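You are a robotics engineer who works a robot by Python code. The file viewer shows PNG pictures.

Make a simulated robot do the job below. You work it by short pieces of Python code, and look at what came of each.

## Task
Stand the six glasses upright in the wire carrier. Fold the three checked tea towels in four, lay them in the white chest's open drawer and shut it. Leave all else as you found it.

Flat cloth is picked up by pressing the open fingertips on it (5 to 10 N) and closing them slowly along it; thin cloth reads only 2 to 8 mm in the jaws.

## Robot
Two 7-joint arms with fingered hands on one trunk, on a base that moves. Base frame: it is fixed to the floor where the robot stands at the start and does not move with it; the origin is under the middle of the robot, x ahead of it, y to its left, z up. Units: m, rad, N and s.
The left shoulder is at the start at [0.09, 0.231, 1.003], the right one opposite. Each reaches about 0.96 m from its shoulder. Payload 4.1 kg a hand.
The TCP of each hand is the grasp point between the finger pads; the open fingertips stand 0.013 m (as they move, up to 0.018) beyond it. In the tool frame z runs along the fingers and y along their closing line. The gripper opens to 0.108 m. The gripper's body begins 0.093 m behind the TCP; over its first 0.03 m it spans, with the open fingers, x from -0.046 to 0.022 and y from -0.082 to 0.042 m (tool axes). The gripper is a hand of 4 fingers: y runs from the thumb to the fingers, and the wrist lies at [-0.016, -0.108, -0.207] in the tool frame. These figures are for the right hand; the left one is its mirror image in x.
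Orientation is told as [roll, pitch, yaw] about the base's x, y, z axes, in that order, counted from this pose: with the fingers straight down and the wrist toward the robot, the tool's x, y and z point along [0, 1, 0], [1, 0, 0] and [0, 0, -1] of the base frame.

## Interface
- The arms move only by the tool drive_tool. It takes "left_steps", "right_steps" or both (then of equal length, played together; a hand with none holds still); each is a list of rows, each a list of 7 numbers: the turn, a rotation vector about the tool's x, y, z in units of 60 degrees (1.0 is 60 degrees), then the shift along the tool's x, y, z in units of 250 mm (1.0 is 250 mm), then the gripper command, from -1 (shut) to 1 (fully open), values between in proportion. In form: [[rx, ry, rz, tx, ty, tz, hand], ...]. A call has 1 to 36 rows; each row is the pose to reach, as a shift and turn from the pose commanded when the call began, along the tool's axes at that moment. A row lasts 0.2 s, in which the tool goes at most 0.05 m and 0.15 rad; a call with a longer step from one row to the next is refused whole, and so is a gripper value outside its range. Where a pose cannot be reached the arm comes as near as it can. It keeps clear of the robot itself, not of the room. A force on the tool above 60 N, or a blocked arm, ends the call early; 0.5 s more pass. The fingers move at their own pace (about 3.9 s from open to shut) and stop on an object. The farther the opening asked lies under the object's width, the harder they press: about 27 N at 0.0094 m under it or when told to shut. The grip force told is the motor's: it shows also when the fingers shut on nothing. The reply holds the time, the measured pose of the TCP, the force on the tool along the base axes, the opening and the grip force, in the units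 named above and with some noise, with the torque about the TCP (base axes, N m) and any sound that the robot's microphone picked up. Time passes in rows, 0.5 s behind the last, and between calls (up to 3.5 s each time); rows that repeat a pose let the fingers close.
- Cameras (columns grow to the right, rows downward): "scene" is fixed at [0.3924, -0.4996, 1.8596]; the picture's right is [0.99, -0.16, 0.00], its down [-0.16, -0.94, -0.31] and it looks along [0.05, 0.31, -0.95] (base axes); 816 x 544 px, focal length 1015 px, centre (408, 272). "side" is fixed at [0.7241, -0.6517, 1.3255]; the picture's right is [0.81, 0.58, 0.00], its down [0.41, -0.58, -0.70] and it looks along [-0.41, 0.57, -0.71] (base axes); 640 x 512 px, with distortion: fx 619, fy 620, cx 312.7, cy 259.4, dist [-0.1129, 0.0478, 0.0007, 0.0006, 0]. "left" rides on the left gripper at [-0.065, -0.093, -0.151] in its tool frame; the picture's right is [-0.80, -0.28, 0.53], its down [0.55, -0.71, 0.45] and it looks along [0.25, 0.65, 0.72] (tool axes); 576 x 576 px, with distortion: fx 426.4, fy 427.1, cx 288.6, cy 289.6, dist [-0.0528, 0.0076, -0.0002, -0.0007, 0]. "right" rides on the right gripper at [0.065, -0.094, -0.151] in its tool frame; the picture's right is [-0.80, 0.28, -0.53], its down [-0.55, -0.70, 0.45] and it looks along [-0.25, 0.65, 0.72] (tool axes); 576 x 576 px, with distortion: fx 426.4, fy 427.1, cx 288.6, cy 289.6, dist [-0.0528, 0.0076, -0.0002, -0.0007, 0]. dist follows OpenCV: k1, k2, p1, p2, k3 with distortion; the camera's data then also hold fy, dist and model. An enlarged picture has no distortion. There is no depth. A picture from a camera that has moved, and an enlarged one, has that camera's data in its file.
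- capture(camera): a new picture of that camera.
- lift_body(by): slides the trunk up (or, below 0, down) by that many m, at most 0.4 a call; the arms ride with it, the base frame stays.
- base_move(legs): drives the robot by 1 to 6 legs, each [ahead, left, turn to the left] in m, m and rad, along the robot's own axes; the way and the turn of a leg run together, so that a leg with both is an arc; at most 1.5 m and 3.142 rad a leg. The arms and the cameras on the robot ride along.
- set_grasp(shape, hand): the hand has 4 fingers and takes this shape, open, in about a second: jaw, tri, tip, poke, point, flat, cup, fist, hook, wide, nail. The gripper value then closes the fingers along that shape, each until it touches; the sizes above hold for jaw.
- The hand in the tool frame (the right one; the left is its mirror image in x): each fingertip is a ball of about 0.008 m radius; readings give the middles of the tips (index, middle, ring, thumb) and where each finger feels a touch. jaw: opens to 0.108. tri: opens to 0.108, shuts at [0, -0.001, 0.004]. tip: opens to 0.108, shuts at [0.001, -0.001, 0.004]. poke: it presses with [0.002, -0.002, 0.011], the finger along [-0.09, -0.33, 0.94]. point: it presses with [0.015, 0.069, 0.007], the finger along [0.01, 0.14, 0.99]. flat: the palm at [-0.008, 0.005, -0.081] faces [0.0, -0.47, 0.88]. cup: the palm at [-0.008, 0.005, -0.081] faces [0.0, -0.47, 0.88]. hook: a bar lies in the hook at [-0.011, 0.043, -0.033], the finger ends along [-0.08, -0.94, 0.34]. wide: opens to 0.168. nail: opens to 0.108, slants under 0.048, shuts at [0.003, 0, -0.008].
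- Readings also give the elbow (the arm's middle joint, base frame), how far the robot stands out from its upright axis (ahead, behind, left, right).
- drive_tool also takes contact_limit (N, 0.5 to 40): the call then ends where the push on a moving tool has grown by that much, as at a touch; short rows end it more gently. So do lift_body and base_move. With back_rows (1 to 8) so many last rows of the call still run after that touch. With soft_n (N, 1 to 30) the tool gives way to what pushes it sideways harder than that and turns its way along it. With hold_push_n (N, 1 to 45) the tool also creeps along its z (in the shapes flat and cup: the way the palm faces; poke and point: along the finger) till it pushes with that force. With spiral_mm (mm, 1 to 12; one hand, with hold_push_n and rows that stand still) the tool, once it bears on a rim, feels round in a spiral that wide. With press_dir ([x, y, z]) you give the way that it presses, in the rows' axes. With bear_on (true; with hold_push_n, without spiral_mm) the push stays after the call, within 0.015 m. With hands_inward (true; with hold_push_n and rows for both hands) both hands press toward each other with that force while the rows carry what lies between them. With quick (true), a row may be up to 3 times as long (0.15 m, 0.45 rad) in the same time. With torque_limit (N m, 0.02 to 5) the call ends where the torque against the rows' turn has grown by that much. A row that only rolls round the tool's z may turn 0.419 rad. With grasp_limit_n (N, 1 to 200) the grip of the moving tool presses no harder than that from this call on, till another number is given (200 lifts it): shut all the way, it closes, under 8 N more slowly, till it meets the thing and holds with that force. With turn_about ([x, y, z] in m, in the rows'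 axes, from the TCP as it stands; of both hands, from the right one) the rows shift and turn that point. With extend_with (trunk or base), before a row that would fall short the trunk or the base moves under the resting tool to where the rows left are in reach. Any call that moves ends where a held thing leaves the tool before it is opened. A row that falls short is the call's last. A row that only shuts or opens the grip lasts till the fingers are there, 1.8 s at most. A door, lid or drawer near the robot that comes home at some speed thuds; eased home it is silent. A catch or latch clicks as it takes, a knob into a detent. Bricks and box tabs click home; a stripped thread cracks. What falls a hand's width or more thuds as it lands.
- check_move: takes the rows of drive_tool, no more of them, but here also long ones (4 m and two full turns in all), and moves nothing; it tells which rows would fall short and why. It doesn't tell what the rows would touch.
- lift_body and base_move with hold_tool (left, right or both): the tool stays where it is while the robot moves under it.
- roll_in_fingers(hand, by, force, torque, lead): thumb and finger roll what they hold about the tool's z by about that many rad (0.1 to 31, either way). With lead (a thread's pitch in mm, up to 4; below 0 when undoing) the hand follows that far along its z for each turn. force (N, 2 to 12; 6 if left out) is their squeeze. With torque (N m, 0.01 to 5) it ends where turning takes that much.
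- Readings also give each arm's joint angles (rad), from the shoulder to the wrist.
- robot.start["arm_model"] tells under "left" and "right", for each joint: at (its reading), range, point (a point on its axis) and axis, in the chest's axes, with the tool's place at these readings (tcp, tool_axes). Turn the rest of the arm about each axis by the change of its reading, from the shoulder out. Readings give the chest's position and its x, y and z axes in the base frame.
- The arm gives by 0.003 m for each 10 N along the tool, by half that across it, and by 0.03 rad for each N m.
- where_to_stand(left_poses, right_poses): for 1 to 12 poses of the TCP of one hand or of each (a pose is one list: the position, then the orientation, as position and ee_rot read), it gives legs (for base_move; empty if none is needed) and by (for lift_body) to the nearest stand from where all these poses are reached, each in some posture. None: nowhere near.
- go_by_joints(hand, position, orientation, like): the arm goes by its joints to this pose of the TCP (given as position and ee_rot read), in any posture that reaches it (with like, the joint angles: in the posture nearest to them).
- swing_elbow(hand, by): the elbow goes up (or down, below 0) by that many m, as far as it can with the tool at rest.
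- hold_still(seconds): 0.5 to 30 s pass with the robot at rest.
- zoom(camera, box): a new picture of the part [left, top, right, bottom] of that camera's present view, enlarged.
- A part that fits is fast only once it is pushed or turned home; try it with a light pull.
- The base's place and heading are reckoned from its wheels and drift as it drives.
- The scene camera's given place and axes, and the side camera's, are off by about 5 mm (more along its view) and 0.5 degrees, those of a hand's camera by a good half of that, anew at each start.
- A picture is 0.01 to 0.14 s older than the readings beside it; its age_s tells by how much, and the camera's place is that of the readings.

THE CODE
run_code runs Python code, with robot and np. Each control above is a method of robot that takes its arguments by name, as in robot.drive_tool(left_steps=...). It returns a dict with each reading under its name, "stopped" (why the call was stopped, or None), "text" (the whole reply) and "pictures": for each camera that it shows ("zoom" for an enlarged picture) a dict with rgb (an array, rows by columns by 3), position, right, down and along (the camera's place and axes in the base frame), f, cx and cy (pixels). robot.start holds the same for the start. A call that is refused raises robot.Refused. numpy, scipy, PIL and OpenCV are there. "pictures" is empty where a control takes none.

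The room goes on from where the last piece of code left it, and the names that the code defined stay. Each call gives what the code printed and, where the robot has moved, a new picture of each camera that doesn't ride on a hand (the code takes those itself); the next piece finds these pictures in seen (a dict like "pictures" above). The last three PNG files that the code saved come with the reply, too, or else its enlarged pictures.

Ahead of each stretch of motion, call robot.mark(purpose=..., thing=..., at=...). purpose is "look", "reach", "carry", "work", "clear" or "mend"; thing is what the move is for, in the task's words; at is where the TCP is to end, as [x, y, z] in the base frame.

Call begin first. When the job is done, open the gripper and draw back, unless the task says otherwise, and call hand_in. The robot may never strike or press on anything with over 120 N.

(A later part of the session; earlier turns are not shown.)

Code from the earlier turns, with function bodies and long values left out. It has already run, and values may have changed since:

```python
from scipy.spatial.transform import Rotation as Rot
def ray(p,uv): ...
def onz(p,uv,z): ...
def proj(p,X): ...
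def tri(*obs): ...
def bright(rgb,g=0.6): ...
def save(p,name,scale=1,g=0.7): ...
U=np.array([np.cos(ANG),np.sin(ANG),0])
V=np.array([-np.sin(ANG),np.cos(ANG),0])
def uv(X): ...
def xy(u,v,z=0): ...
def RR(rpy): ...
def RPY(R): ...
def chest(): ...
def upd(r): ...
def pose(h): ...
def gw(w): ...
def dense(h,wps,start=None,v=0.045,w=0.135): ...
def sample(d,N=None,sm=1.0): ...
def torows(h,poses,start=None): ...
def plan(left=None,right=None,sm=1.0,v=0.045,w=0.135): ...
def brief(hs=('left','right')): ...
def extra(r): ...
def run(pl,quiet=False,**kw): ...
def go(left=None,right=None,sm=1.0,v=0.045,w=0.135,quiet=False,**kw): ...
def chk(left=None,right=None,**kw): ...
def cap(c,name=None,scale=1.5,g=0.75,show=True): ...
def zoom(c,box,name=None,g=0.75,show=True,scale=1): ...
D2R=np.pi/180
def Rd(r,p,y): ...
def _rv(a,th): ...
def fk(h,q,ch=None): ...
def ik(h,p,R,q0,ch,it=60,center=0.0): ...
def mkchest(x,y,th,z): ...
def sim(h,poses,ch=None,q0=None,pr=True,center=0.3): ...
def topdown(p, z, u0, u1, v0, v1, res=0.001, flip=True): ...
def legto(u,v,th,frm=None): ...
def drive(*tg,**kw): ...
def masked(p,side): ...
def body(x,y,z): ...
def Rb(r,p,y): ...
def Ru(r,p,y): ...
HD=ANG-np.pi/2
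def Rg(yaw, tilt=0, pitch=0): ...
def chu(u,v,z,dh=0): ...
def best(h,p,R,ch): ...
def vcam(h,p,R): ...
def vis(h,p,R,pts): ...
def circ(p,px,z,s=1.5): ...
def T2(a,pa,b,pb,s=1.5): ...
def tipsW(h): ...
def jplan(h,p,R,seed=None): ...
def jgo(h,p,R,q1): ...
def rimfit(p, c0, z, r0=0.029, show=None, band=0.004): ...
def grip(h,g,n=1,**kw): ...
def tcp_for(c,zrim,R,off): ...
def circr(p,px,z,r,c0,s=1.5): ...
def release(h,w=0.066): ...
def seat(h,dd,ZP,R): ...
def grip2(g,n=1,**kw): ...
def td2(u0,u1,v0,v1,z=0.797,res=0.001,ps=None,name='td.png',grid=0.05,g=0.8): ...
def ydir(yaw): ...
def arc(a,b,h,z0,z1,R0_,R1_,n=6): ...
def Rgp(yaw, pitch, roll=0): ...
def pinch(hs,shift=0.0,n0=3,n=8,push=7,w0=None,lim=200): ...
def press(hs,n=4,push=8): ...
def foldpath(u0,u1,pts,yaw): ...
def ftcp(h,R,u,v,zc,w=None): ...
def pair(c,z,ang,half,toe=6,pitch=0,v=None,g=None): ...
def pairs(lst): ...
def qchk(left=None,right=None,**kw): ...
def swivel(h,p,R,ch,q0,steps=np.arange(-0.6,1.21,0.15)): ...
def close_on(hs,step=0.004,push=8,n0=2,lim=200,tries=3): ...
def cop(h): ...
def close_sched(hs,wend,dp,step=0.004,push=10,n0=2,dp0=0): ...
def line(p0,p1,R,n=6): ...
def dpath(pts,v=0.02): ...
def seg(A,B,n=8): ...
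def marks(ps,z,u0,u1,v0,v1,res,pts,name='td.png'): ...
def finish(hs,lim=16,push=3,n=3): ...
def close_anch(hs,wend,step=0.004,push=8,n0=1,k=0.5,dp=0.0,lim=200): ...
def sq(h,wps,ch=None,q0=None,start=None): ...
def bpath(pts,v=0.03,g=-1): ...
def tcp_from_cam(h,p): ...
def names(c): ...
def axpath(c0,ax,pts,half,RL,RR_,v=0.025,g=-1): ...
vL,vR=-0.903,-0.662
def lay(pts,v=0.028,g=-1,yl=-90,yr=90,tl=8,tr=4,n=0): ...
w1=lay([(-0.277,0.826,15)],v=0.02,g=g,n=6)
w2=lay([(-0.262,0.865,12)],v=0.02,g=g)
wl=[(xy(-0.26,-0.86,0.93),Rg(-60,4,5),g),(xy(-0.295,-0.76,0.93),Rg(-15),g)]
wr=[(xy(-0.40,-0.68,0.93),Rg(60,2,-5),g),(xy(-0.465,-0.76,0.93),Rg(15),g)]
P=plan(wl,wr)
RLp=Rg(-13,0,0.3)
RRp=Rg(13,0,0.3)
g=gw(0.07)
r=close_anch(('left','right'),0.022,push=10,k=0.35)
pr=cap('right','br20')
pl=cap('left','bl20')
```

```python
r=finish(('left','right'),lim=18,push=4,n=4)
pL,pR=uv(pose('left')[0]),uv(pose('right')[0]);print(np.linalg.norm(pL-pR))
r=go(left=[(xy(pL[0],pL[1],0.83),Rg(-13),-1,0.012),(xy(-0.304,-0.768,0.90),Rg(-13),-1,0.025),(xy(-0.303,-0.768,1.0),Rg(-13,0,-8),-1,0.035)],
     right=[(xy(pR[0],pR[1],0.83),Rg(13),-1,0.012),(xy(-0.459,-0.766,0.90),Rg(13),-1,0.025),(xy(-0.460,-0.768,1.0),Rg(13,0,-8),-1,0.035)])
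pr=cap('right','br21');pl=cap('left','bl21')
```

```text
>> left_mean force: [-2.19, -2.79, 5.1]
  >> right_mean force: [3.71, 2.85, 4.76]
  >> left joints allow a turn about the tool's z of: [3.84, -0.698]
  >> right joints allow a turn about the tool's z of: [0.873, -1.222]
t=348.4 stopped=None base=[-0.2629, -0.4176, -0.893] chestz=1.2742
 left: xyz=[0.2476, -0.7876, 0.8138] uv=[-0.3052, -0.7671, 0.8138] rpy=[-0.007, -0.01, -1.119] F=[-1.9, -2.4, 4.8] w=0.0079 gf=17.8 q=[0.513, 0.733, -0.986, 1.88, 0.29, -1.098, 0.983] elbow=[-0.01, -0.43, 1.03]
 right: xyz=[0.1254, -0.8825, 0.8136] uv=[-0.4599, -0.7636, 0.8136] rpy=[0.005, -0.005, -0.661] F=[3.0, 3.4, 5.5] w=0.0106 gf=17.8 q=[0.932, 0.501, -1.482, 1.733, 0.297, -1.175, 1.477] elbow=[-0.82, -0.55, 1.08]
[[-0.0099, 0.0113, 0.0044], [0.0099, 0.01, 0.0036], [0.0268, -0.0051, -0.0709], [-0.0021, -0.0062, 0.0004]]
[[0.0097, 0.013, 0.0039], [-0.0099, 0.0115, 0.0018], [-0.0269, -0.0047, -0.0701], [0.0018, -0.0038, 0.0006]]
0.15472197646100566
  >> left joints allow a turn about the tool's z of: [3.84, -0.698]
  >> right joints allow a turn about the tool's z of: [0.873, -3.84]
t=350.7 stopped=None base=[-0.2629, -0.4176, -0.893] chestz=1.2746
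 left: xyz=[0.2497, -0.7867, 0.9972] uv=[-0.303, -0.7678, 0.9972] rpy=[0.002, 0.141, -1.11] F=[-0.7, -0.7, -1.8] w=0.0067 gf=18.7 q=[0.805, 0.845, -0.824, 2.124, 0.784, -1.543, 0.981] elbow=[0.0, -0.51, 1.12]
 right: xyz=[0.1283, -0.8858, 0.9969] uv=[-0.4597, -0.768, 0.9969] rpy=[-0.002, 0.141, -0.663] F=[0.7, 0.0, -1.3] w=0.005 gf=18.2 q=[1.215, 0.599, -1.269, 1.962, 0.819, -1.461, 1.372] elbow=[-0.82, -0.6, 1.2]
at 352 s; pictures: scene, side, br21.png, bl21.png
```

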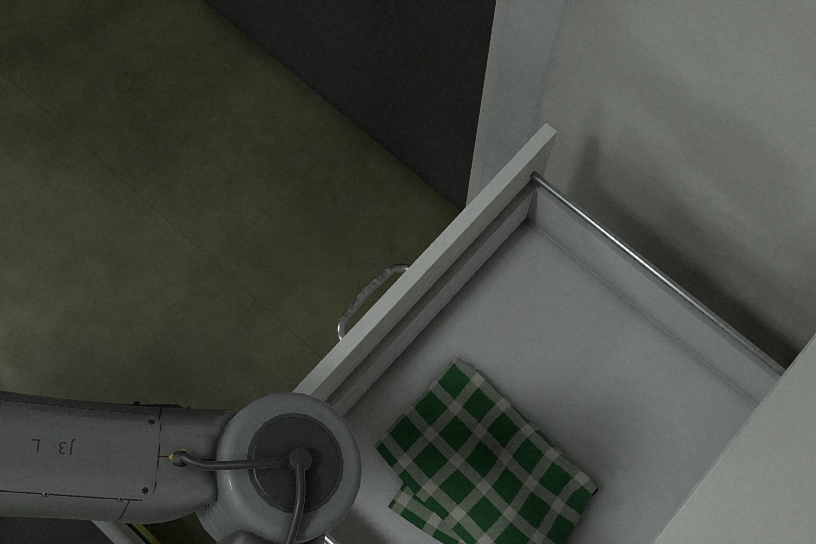

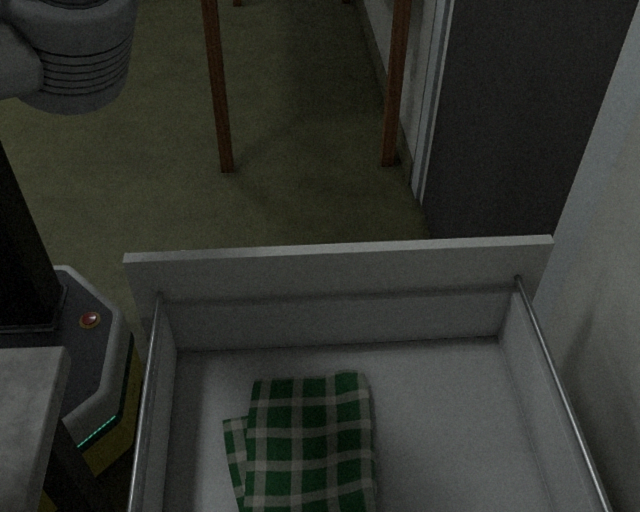

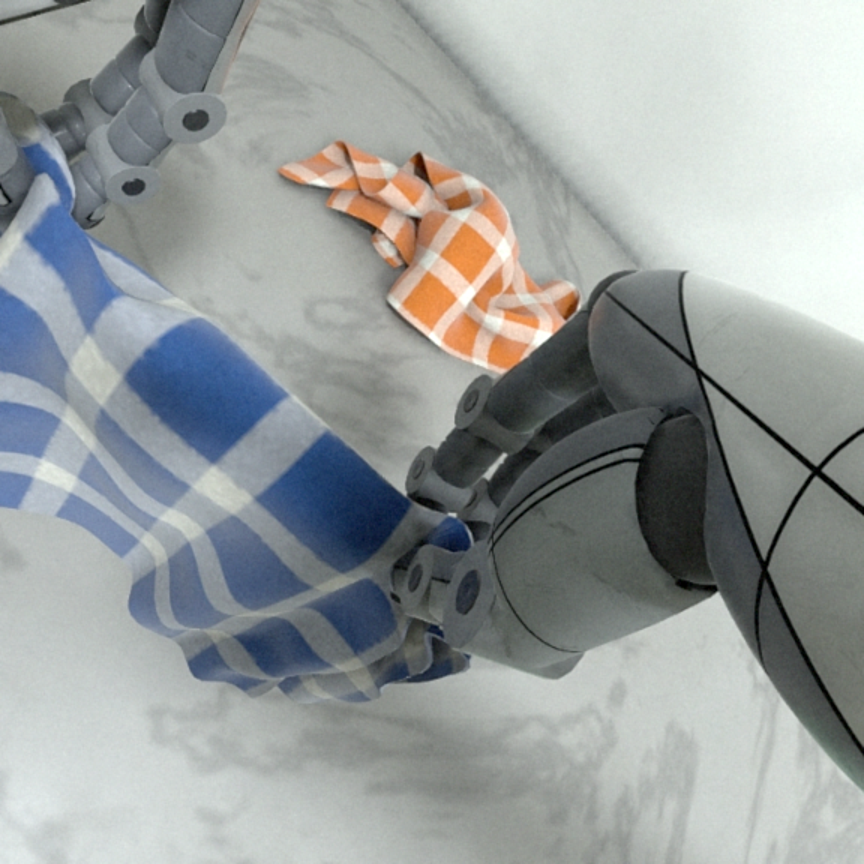

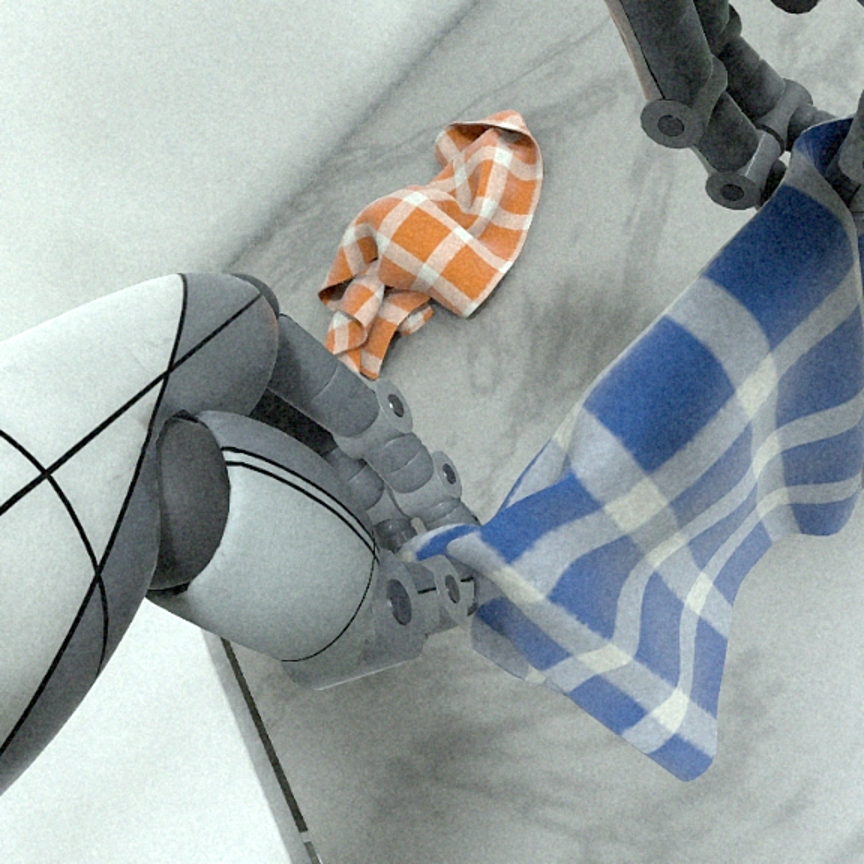

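```python
oL=zoom('left',[195,55,395,255],'oL',scale=1.6);oR=zoom('right',[180,70,400,290],'oR',scale=1.6)
def Rroom(yaw,pitch,lean):
    # lean: about the room's v axis, + = wrist toward -u ; pitch about u, + = tips toward -v
    return Rot.from_rotvec(V*(-lean*D2R)).as_matrix()@Rot.from_rotvec(U*(-pitch*D2R)).as_matrix()@Rg(yaw)
print(uv(Rroom(0,10,0)[:,2]).round(2),uv(Rroom(0,0,10)[:,2]).round(2))
def simstand(ub,vb,dh,zc,path,uL,uR,lean,pre=None):
    ch=chu(ub,vb,zc,dh);c0=chest()
    out={}
    for h,u_,yw in (('left',uL,-13),('right',uR,13)):
        p,R=pose(h);pl_=c0[1].T@(p-c0[0]);Rl_=c0[1].T@R
        st=(ch[0]+ch[1]@pl_,ch[1]@Rl_,-1)
        d=dense(h,[(xy(u_,v_,z_),Rroom(yw,p_,lean)) for v_,z_,p_ in path],start=st);ps=sample(d,None,0.01)
        o=sim(h,ps,ch=ch,center=0);out[h]=o
        print('     start',uv(st[0]).round(2),'wrist end',uv(o[-1][3][5]).round(2),'min elbow z %.2f'%min(x_[3][3][2] for x_ in o))
    return out
path=[(-0.50,0.80,-15),(-0.50,0.74,-15),(-0.60,0.69,-15),(-0.67,0.622,-15)]
for ub,vb,dh,zc in [(0.05,-0.0,15,1.08),(0.0,-0.03,25,1.08),(-0.05,-0.08,35,1.08),(0.08,0.03,15,1.08),(0.0,0.0,30,1.12)]:
    print(ub,vb,dh,zc);simstand(ub,vb,dh,zc,path,0.412,0.25,10)
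```

```text
[ 0.   -0.17 -0.98] [ 0.17  0.   -0.98]
0.05 -0.0 15 1.08
left maxerr 0.0000 minmargin 0.38 endmargin 0.89 q [ 0.94  0.51 -1.04  1.19  0.85 -1.12  0.34] elbow uv [ 0.49 -0.3   0.9 ] max u elbow 0.62
     start [ 0.37 -0.54  0.81] wrist end [ 0.41 -0.63  0.85] min elbow z 0.90
right maxerr 0.0000 minmargin 0.42 endmargin 0.80 q [ 1.02  0.4  -1.32  1.32  0.75 -0.98  1.37] elbow uv [-0.13 -0.48  0.91] max u elbow -0.13
     start [ 0.22 -0.58  0.81] wrist end [ 0.17 -0.63  0.84] min elbow z 0.91
0.0 -0.03 25 1.08
left maxerr 0.0000 minmargin 0.42 endmargin 0.77 q [ 1.02  0.37 -1.09  1.03  0.92 -1.07  0.18] elbow uv [ 0.44 -0.29  0.91] max u elbow 0.58
     start [ 0.41 -0.51  0.81] wrist end [ 0.41 -0.63  0.85] min elbow z 0.91
right maxerr 0.0000 minmargin 0.35 endmargin 0.93 q [ 0.95  0.53 -1.3   1.49  0.66 -1.06  1.56] elbow uv [-0.15 -0.54  0.9 ] max u elbow -0.14
     start [ 0.27 -0.57  0.81] wrist end [ 0.17 -0.63  0.84] min elbow z 0.90
-0.05 -0.08 35 1.08
left maxerr 0.0000 minmargin 0.42 endmargin 0.67 q [ 1.07  0.26 -1.12  0.96  0.97 -1.04  0.04] elbow uv [ 0.4  -0.29  0.92] max u elbow 0.54
     start [ 0.44 -0.48  0.81] wrist end [ 0.41 -0.63  0.85] min elbow z 0.92
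right maxerr 0.0000 minmargin 0.22 endmargin 0.84 q [ 0.87  0.65 -1.29  1.66  0.57 -1.16  1.78] elbow uv [-0.16 -0.62  0.9 ] max u elbow -0.09
     start [ 0.31 -0.57  0.81] wrist end [ 0.17 -0.63  0.84] min elbow z 0.90
0.08 0.03 15 1.08
left maxerr 0.0000 minmargin 0.42 endmargin 0.80 q [ 1.01  0.4  -1.07  1.02  0.88 -1.09  0.32] elbow uv [ 0.48 -0.3   0.91] max u elbow 0.63
     start [ 0.4  -0.51  0.81] wrist end [ 0.41 -0.63  0.85] min elbow z 0.91
right maxerr 0.0000 minmargin 0.42 endmargin 0.84 q [ 1.01  0.44 -1.29  1.28  0.8  -0.94  1.28] elbow uv [-0.12 -0.45  0.91] max u elbow -0.12
     start [ 0.25 -0.55  0.81] wrist end [ 0.17 -0.63  0.84] min elbow z 0.91
0.0 0.0 30 1.12
left maxerr 0.0231 minmargin 0.17 endmargin 0.17 q [ 1.24 -0.06 -1.55  0.21  1.63 -0.78 -0.25] elbow uv [ 0.3  -0.31  0.98] max u elbow 0.58
     start [ 0.45 -0.44  0.85] wrist end [ 0.41 -0.61  0.85] min elbow z 0.95
right maxerr 0.0000 minmargin 0.39 endmargin 0.99 q [ 0.88  0.59 -1.29  1.38  0.65 -0.95  1.54] elbow uv [-0.14 -0.52  0.93] max u elbow -0.10
     start [ 0.31 -0.52  0.85] wrist end [ 0.17 -0.63  0.84] min elbow z 0.93
at 352 s; pictures: oL.png, oR.png
```

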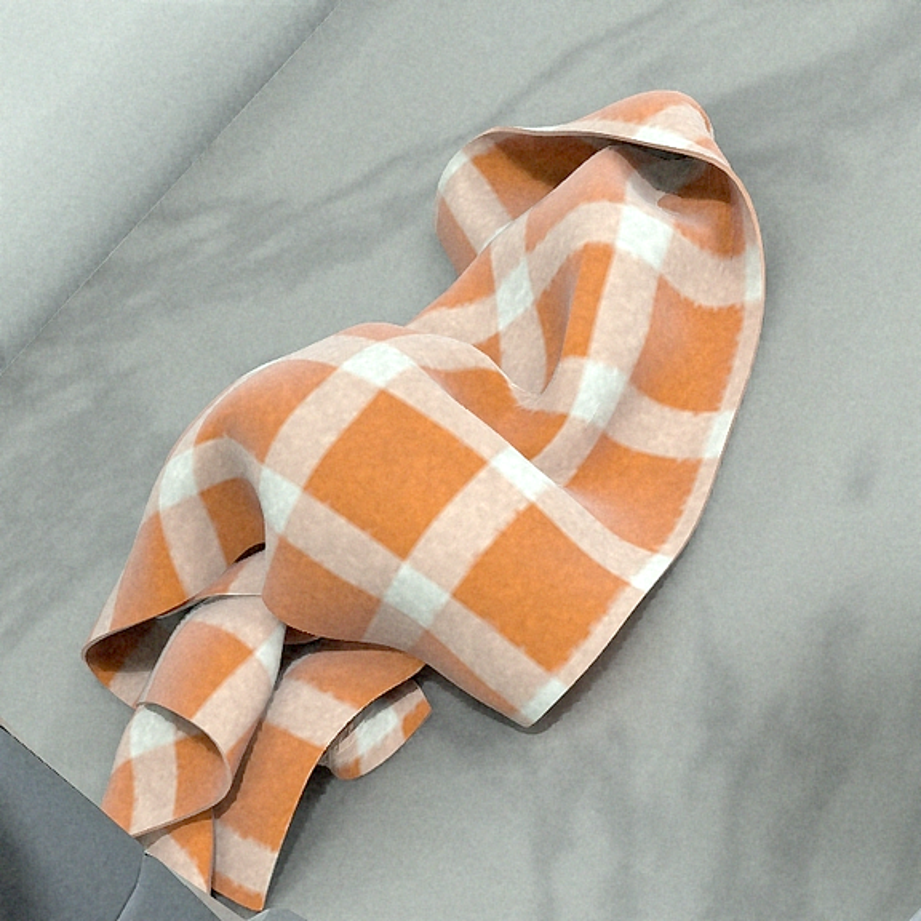

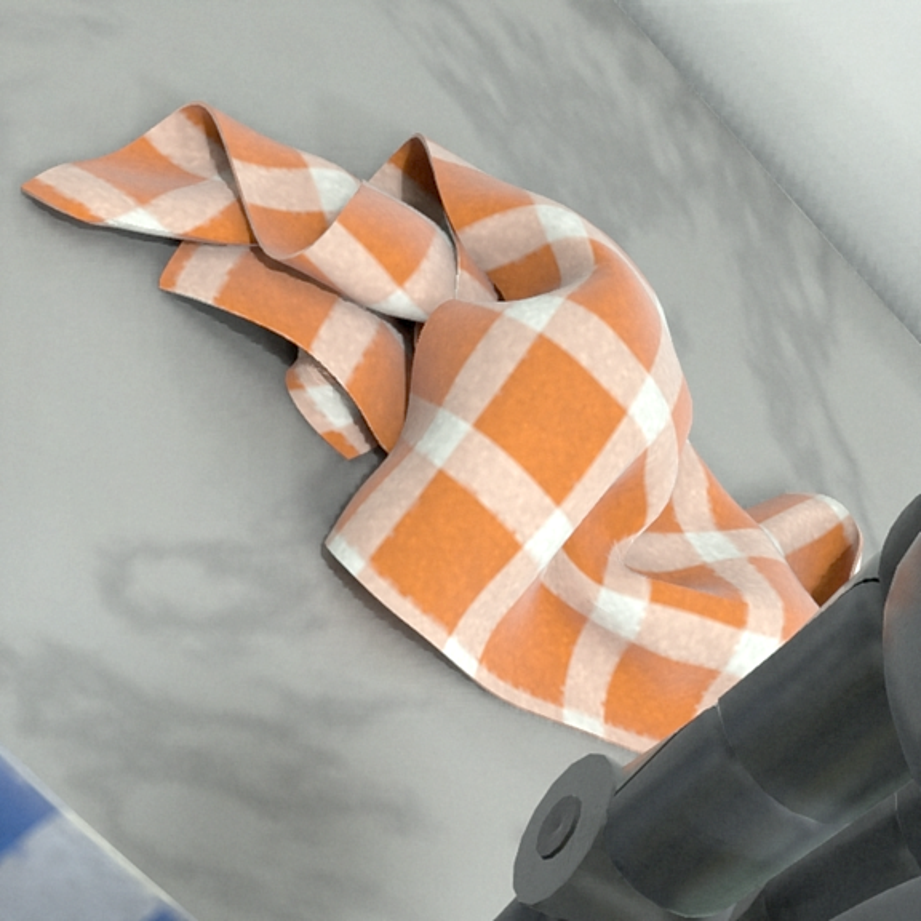

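```python
def clear_panel(o):
    m=9
    for x_ in o:
        pts=uv(x_[3]);A,B=pts[3],pts[5]
        for t_ in np.linspace(0,1,12):
            Q=A+(B-A)*t_;m=min(m,np.hypot(Q[1]+0.41,max(Q[2]-0.771,0)))
    return round(m,3)
def simN(ub,vb,dh,zc,path,uL,uR,lean,swL=0,pr=True):
    # arms are first brought (at the table) to the config that is path[0] at the stand
    ch=chu(ub,vb,zc,dh);c0=chest();out={}
    for h,u_,yw in (('left',uL,-13),('right',uR,13)):
        p,R=pose(h);pl_=c0[1].T@(p-c0[0]);Rl_=c0[1].T@R
        st=(ch[0]+ch[1]@pl_,ch[1]@Rl_,-1)
        wp=[(xy(u_,v_,z_),Rroom(yw,p_,lean)) for v_,z_,p_ in path]
        o0=sim(h,sample(dense(h,wp[:1],start=st),None,0.01),ch=ch,center=0,pr=False);q=o0[-1][0]
        if h=='left' and swL: q=swv(h,wp[0][0],wp[0][1],q,ch,swL)
        o=sim(h,[wp[0]]+sample(dense(h,wp[1:],start=wp[0]+(-1,)),None,0.01),ch=ch,q0=q,center=0,pr=pr);out[h]=o
        if pr: print('     first elbow',uv(o[0][3][3]).round(2),'q',o[0][0].round(2),'panel',clear_panel(o),'pre margin %.2f'%min(x_[2] for x_ in o0))
    return out
def swv(h,p,R,q,ch,by):
    q=np.array(q);z0=fk(h,q,ch)[2][3][2]
    for k in range(300):
        t,TR,pts,axs=fk(h,q,ch)
        if (pts[3][2]-z0-by)*np.sign(by)>=0: break
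        J=np.vstack([np.cross(axs,t-pts).T,axs.T]);n=np.linalg.svd(J)[2][-1]
        dz=fk(h,q+1e-4*n,ch)[2][3][2]-pts[3][2]
        q2=ik(h,p,R,q+0.02*n*np.sign(dz*by),ch,it=5)
        if q2[2]<0.1: break
        q=q2[0]
    return q
path=[(-0.51,0.77,-15),(-0.51,0.74,-15),(-0.60,0.69,-15),(-0.67,0.622,-15)]
for ub,vb,dh,zc,sw in [(0.0,-0.08,20,1.22,0),(0.0,-0.08,20,1.22,-0.08),(-0.08,-0.14,35,1.2,0),(-0.08,-0.14,35,1.2,-0.05),(0.03,-0.1,10,1.23,-0.08)]:
    print(ub,vb,dh,zc,sw);simN(ub,vb,dh,zc,path,0.412,0.25,10,sw)
```

```text
0.0 -0.08 20 1.22 0
left maxerr 0.0000 minmargin 0.51 endmargin 0.82 q [ 0.79  0.42 -1.14  0.99  0.79 -0.85  0.24] elbow uv [ 0.44 -0.31  0.98] max u elbow 0.57
     first elbow [ 0.57 -0.16  1.03] q [ 0.58  0.91 -1.02  2.    0.68 -1.24  0.57] panel 0.158 pre margin 0.40
right maxerr 0.0000 minmargin 0.57 endmargin 0.66 q [ 0.85  0.26 -1.47  1.12  0.5  -0.81  1.62] elbow uv [-0.12 -0.52  0.98] max u elbow -0.12
     first elbow [-0.16 -0.54  0.99] q [ 0.84  0.37 -1.43  1.9   0.38 -1.44  1.89] panel 0.189 pre margin 0.54
0.0 -0.08 20 1.22 -0.08
left maxerr 0.0000 minmargin 0.54 endmargin 0.72 q [ 0.7   0.31 -0.83  0.95  0.61 -0.95  0.06] elbow uv [ 0.4  -0.3   0.95] max u elbow 0.51
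     first elbow [ 0.51 -0.14  0.95] q [ 0.38  0.69 -0.68  1.98  0.58 -1.45  0.31] panel 0.141 pre margin 0.40
right maxerr 0.0000 minmargin 0.57 endmargin 0.66 q [ 0.85  0.26 -1.47  1.12  0.5  -0.81  1.62] elbow uv [-0.12 -0.52  0.98] max u elbow -0.12
     first elbow [-0.16 -0.54  0.99] q [ 0.84  0.37 -1.43  1.9   0.38 -1.44  1.89] panel 0.189 pre margin 0.54
-0.08 -0.14 35 1.2 0
left maxerr 0.0000 minmargin 0.61 endmargin 0.66 q [ 0.91  0.26 -1.18  0.84  0.95 -0.83 -0.05] elbow uv [ 0.36 -0.31  0.98] max u elbow 0.49
     first elbow [ 0.49 -0.13  1.02] q [ 0.73  0.83 -1.06  1.9   0.82 -1.21  0.32] panel 0.158 pre margin 0.43
right maxerr 0.0000 minmargin 0.39 endmargin 0.83 q [ 0.79  0.43 -1.44  1.38  0.39 -1.01  1.9 ] elbow uv [-0.15 -0.62  0.96] max u elbow -0.13
     first elbow [-0.13 -0.63  0.97] q [ 0.83  0.4  -1.4   1.98  0.37 -1.62  2.11] panel 0.189 pre margin 0.39
-0.08 -0.14 35 1.2 -0.05
left maxerr 0.0000 minmargin 0.61 endmargin 0.61 q [ 0.86  0.21 -0.99  0.81  0.82 -0.9  -0.14] elbow uv [ 0.34 -0.31  0.97] max u elbow 0.46
     first elbow [ 0.46 -0.13  0.97] q [ 0.6   0.71 -0.84  1.89  0.75 -1.36  0.18] panel 0.147 pre margin 0.43
right maxerr 0.0000 minmargin 0.39 endmargin 0.83 q [ 0.79  0.43 -1.44  1.38  0.39 -1.01  1.9 ] elbow uv [-0.15 -0.62  0.96] max u elbow -0.13
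     first elbow [-0.13 -0.63  0.97] q [ 0.83  0.4  -1.4   1.98  0.37 -1.62  2.11] panel 0.189 pre margin 0.39
0.03 -0.1 10 1.23 -0.08
left maxerr 0.0000 minmargin 0.36 endmargin 0.92 q [ 0.48  0.52 -0.78  1.27  0.52 -1.01  0.26] elbow uv [ 0.47 -0.3   0.94] max u elbow 0.56
     first elbow [ 0.56 -0.16  0.97] q [ 0.16  0.85 -0.63  2.15  0.51 -1.41  0.47] panel 0.134 pre margin 0.31
right maxerr 0.0000 minmargin 0.51 endmargin 0.51 q [ 0.87  0.11 -1.55  1.04  0.52 -0.77  1.54] elbow uv [-0.11 -0.5   0.98] max u elbow -0.11
     first elbow [-0.17 -0.51  0.99] q [ 0.86  0.26 -1.51  1.87  0.36 -1.41  1.83] panel 0.189 pre margin 0.53
at 352 s; pictures: none, as the robot has not moved
```

```python
for ub,vb,dh,zc in [(-0.11,-0.15,35,1.19),(-0.12,-0.17,38,1.19)]:
    ch=chu(ub,vb,zc,dh);c0=chest()
    for h,u_,yw in (('left',0.412,-13),('right',0.25,13)):
        p,R=pose(h);st=(ch[0]+ch[1]@(c0[1].T@(p-c0[0])),ch[1]@c0[1].T@R,-1)
        wp=[(xy(u_,-0.53,0.86),Rroom(yw,-15,10))]+[(xy(u_,v_,z_),Rroom(yw,p_,10)) for v_,z_,p_ in path]
        o=sim(h,sample(dense(h,wp,start=st),None,0.01),ch=ch,center=0)
        print('  start',uv(st[0]).round(2),[uv(x_[3][3]).round(2).tolist() for x_ in o[::3]],clear_panel(o))
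```

```text
left maxerr 0.0000 minmargin 0.43 endmargin 0.71 q [ 0.91  0.31 -1.14  0.86  0.97 -0.85 -0.11] elbow uv [ 0.35 -0.31  0.98] max u elbow 0.49
  start [ 0.38 -0.55  0.92] [[0.48, -0.16, 1.04], [0.49, -0.15, 1.06], [0.47, -0.13, 1.01], [0.42, -0.23, 0.98]] 0.155
right maxerr 0.0000 minmargin 0.27 endmargin 0.78 q [ 0.85  0.38 -1.47  1.34  0.43 -1.02  1.93] elbow uv [-0.15 -0.63  0.96] max u elbow -0.12
  start [ 0.25 -0.64  0.92] [[-0.14, -0.71, 1.1], [-0.12, -0.68, 1.04], [-0.12, -0.64, 0.98], [-0.15, -0.64, 0.97], [-0.15, -0.63, 0.96]] 0.189
left maxerr 0.0000 minmargin 0.43 endmargin 0.69 q [ 0.91  0.29 -1.15  0.86  0.98 -0.86 -0.15] elbow uv [ 0.34 -0.31  0.98] max u elbow 0.47
  start [ 0.39 -0.54  0.92] [[0.47, -0.15, 1.04], [0.47, -0.15, 1.06], [0.46, -0.13, 1.03], [0.42, -0.19, 0.99], [0.34, -0.31, 0.98]] 0.155
right maxerr 0.0000 minmargin 0.24 endmargin 0.81 q [ 0.83  0.41 -1.48  1.4   0.41 -1.06  2.  ] elbow uv [-0.15 -0.66  0.96] max u elbow -0.10
  start [ 0.26 -0.64  0.92] [[-0.12, -0.73, 1.1], [-0.11, -0.7, 1.04], [-0.11, -0.66, 0.98], [-0.14, -0.66, 0.96], [-0.15, -0.66, 0.96]] 0.189
at 352 s; pictures: none, as the robot has not moved
```

```python
robot.mark(purpose='carry',thing='blue checked tea towel',at=list(map(float,xy(0.412,-0.67,0.622))))
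r=drive((-0.125,-0.16,HD+36*D2R))
pr=cap('right','br22');pl=cap('left','bl22');sd=cap('side','sd',scale=1.5,g=0.55)
```

```text
legs [[0.109, 0.331, 0.634]]
t=355.2 stopped=None base=[0.0038, -0.2005, -0.257] chestz=1.2746
 left: xyz=[0.6354, -0.1903, 0.9967] uv=[0.3726, -0.5487, 0.9967] rpy=[0.007, 0.141, -0.469] F=[0.3, -0.6, -0.8] w=0.006 gf=17.9 q=[0.806, 0.843, -0.827, 2.122, 0.782, -1.545, 0.979] elbow=[0.46, -0.16, 1.12]
 right: xyz=[0.5966, -0.3422, 0.9964] uv=[0.2467, -0.642, 0.9964] rpy=[-0.002, 0.141, -0.024] F=[-0.7, 1.5, 1.2] w=0.0053 gf=18.0 q=[1.215, 0.597, -1.271, 1.962, 0.817, -1.461, 1.372] elbow=[-0.14, -0.72, 1.2]
base uv [-0.1236 -0.1579] rel heading -53.87086039681867
at 356 s; pictures: scene, side, br22.png, bl22.png, sd.png
```

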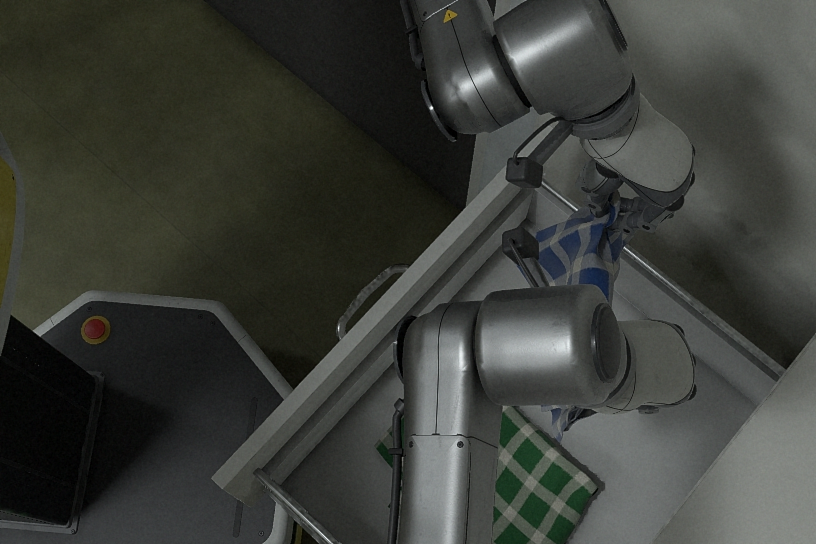

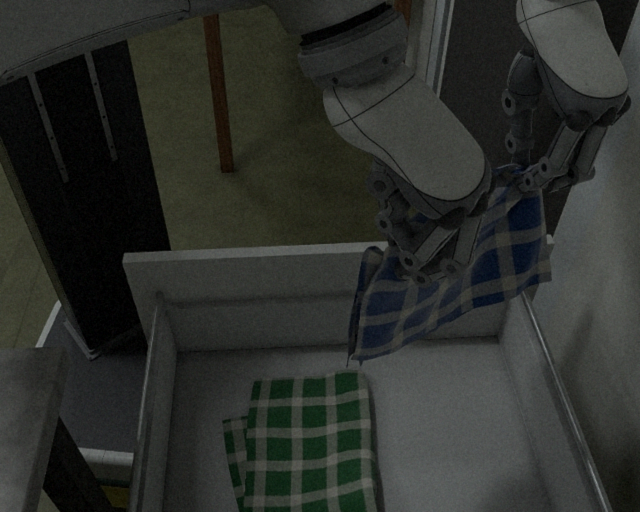

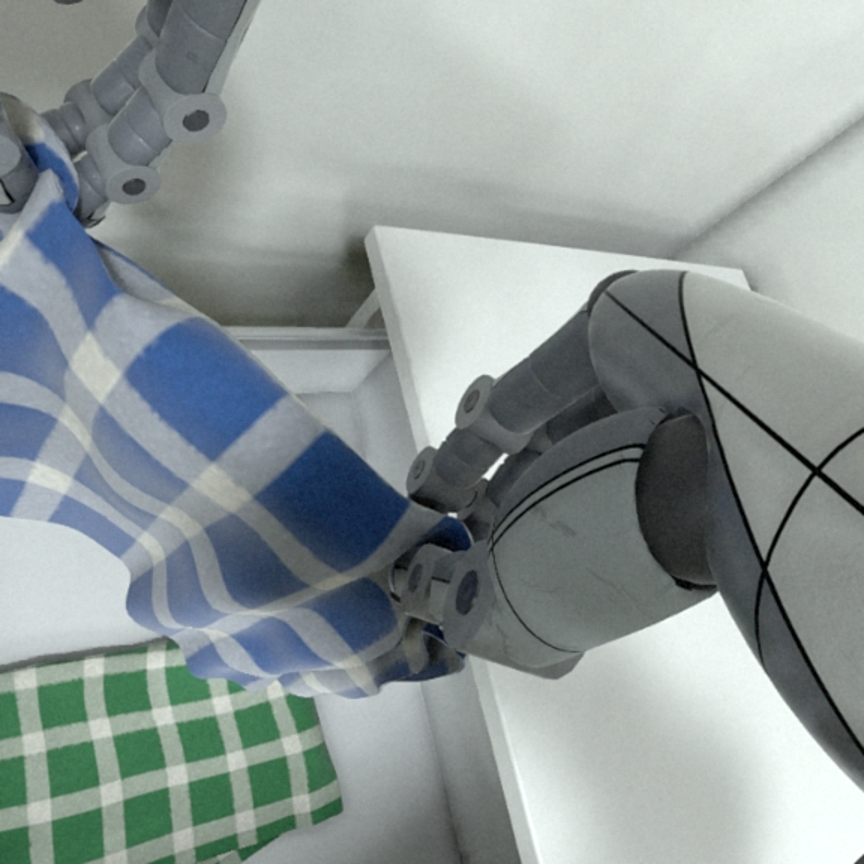

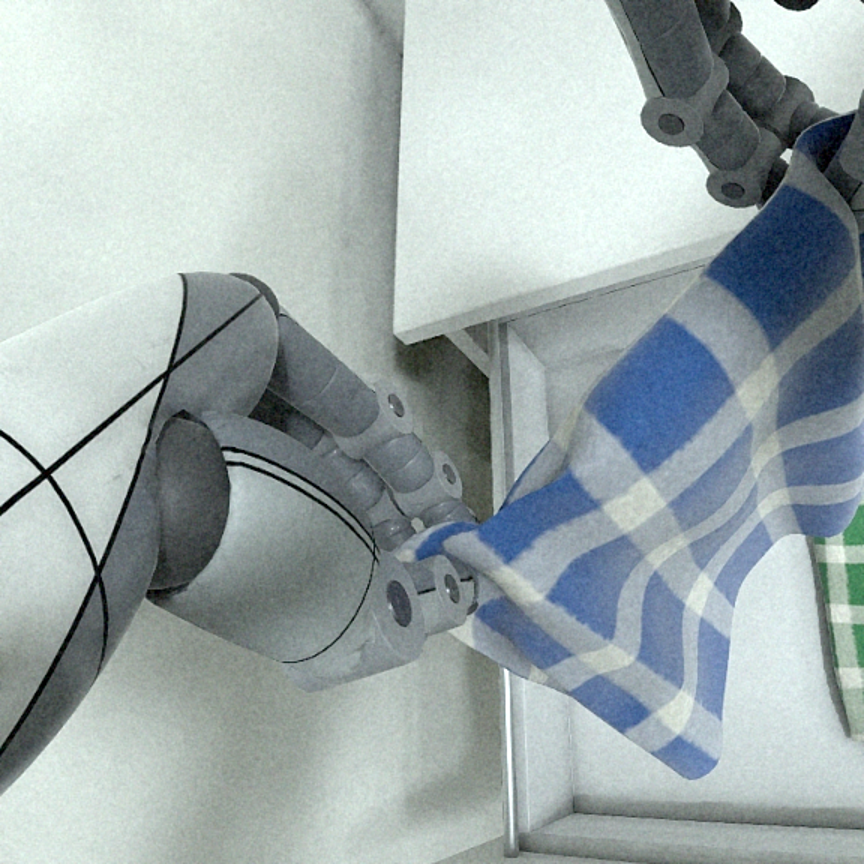

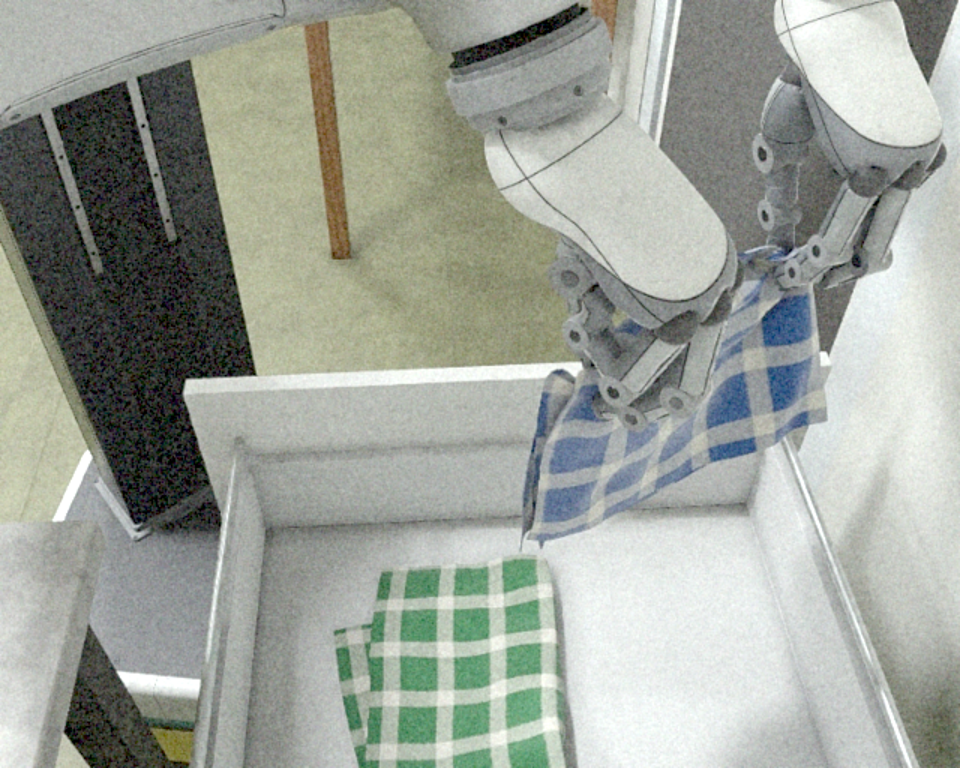

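```python
for nm,p,px,z_ in [('rail',pl,(511,845),0.71),('rail',pl,(506,700),0.71),('rail',pl,(502,330),0.71),('floor corner',pl,(574,812),0.598),('chest corner',pl,(394,334),0.79),('chest edge',pl,(725,240),0.79),('green edge',pl,(848,738),0.61),('green edge',pl,(812,540),0.61),('green edge',pr,(0,672),0.61),('green edge',pr,(175,640),0.61),('chest edge',pr,(540,860),0.79),('rail',pr,(300,333),0.71)]:
    print(nm,uv(onz(p,np.array(px)/1.5,z_)).round(3))
for h in ('left','right'): print(h,proj(sd,pose(h)[0])*1.5)
for px in [(522,552),(540,545),(828,420)]: print(uv(ray(sd,np.array(px)/1.5)[0]).round(2))
```

```text
rail [ 0.478 -0.424  0.71 ]
rail [ 0.478 -0.515  0.71 ]
rail [ 0.466 -0.817  0.71 ]
floor corner [ 0.471 -0.43   0.598]
chest corner [ 0.527 -0.788  0.79 ]
chest edge [ 0.277 -0.781  0.79 ]
green edge [ 0.267 -0.485  0.61 ]
green edge [ 0.263 -0.623  0.61 ]
green edge [ 0.263 -0.515  0.61 ]
green edge [ 0.258 -0.632  0.61 ]
chest edge [ 0.067 -0.792  0.79 ]
rail [ 0.473 -0.747  0.71 ]
left [804.67   261.4386]
right [621.2949 384.7563]
[ 0.09  0.56 -0.82]
[ 0.11  0.56 -0.82]
[ 0.4   0.6  -0.69]
at 356 s; pictures: none, as the robot has not moved
```

```python
r=upd(robot.lift_body(by=-0.08));extra(r);print(r['stopped'])
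uL,uR,LEAN=0.424,0.263,13
def npath(pts,v=0.022,g=-1,n=0,dzR=0.0):
    return dict(left=[(xy(uL,v_,z_),Rroom(-13,p_,LEAN),g,v,n) for v_,z_,p_ in pts],right=[(xy(uR,v_,z_+dzR),Rroom(13,p_,LEAN),g,v,n) for v_,z_,p_ in pts])
w0=npath([(-0.53,0.85,-15)],v=0.035,dzR=0.004);w1=npath([(-0.495,0.79,-16),(-0.49,0.755,-18),(-0.535,0.73,-18),(-0.59,0.70,-18)],dzR=0.006)
wl,wr=w0['left']+w1['left'],w0['right']+w1['right']
P=plan(wl,wr);o=sim('left',P['left'],center=0);print(clear_panel(o));o=sim('right',P['right'],center=0)
print(qchk(left=wl,right=wr))
```

```text
None
left maxerr 0.0000 minmargin 0.42 endmargin 0.90 q [ 0.82  0.62 -1.11  1.44  0.84 -1.11  0.11] elbow uv [ 0.42 -0.22  1.  ] max u elbow 0.47
0.186
right maxerr 0.0000 minmargin 0.30 endmargin 0.73 q [ 0.86  0.39 -1.41  1.67  0.41 -1.28  2.05] elbow uv [-0.15 -0.65  0.97] max u elbow -0.11
(True, '')
at 359 s; pictures: scene, side
```

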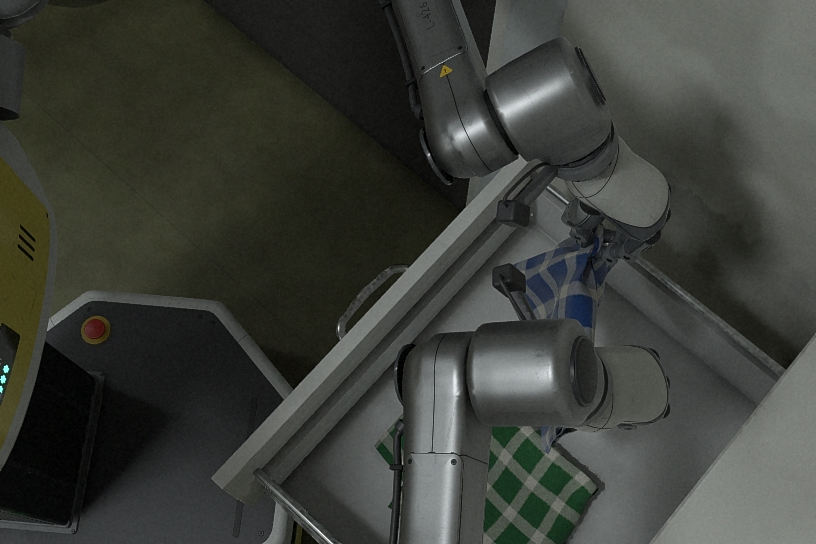

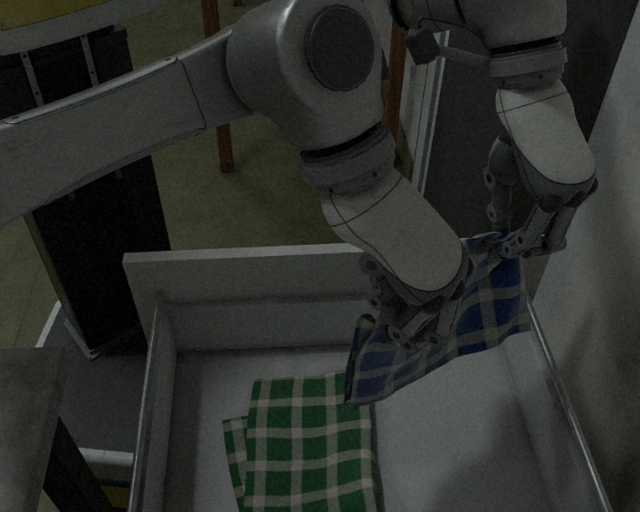

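```python
def npath(pts,v=0.022,g=-1,n=0):
    return dict(left=[(xy(uL+du,v_,z_),Rroom(-13,p_,ln),g,v,n) for du,v_,z_,p_,ln,dzR in pts],right=[(xy(uR+du,v_,z_+dzR),Rroom(13,p_,ln),g,v,n) for du,v_,z_,p_,ln,dzR in pts])
w0=npath([(-0.022,-0.53,0.86,-15,4,0.002)],v=0.035)
w1=npath([(-0.018,-0.495,0.79,-16,7,0.004),(-0.004,-0.49,0.757,-18,9,0.006),(0,-0.535,0.732,-18,11,0.007),(0,-0.59,0.70,-18,13,0.007)])
r=go(left=w0['left']+w1['left'],right=w0['right']+w1['right'])
pr=cap('right','br23');pl=cap('left','bl23');sd=cap('side','sd',scale=1.5,g=0.55)
```

```text
>> left joints allow a turn about the tool's z of: [1.047, -0.349]
  >> right joints allow a turn about the tool's z of: [1.047, -2.793]
t=362.7 stopped=None base=[0.0038, -0.2006, -0.257] chestz=1.1945
 left: xyz=[0.7001, -0.1903, 0.699] uv=[0.4228, -0.5896, 0.699] rpy=[0.152, 0.356, -1.056] F=[-2.1, -1.5, 1.5] w=0.0024 gf=18.1 q=[0.806, 0.613, -1.072, 1.45, 0.84, -1.133, 0.089] elbow=[0.41, -0.22, 0.99]
 right: xyz=[0.5767, -0.2904, 0.7051] uv=[0.2639, -0.5893, 0.7051] rpy=[0.295, 0.248, -0.59] F=[1.9, 2.4, 1.6] w=0.0053 gf=18.7 q=[0.887, 0.396, -1.445, 1.674, 0.431, -1.272, 2.086] elbow=[-0.15, -0.66, 0.98]
at 363 s; pictures: scene, side, br23.png, bl23.png, sd.png
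```

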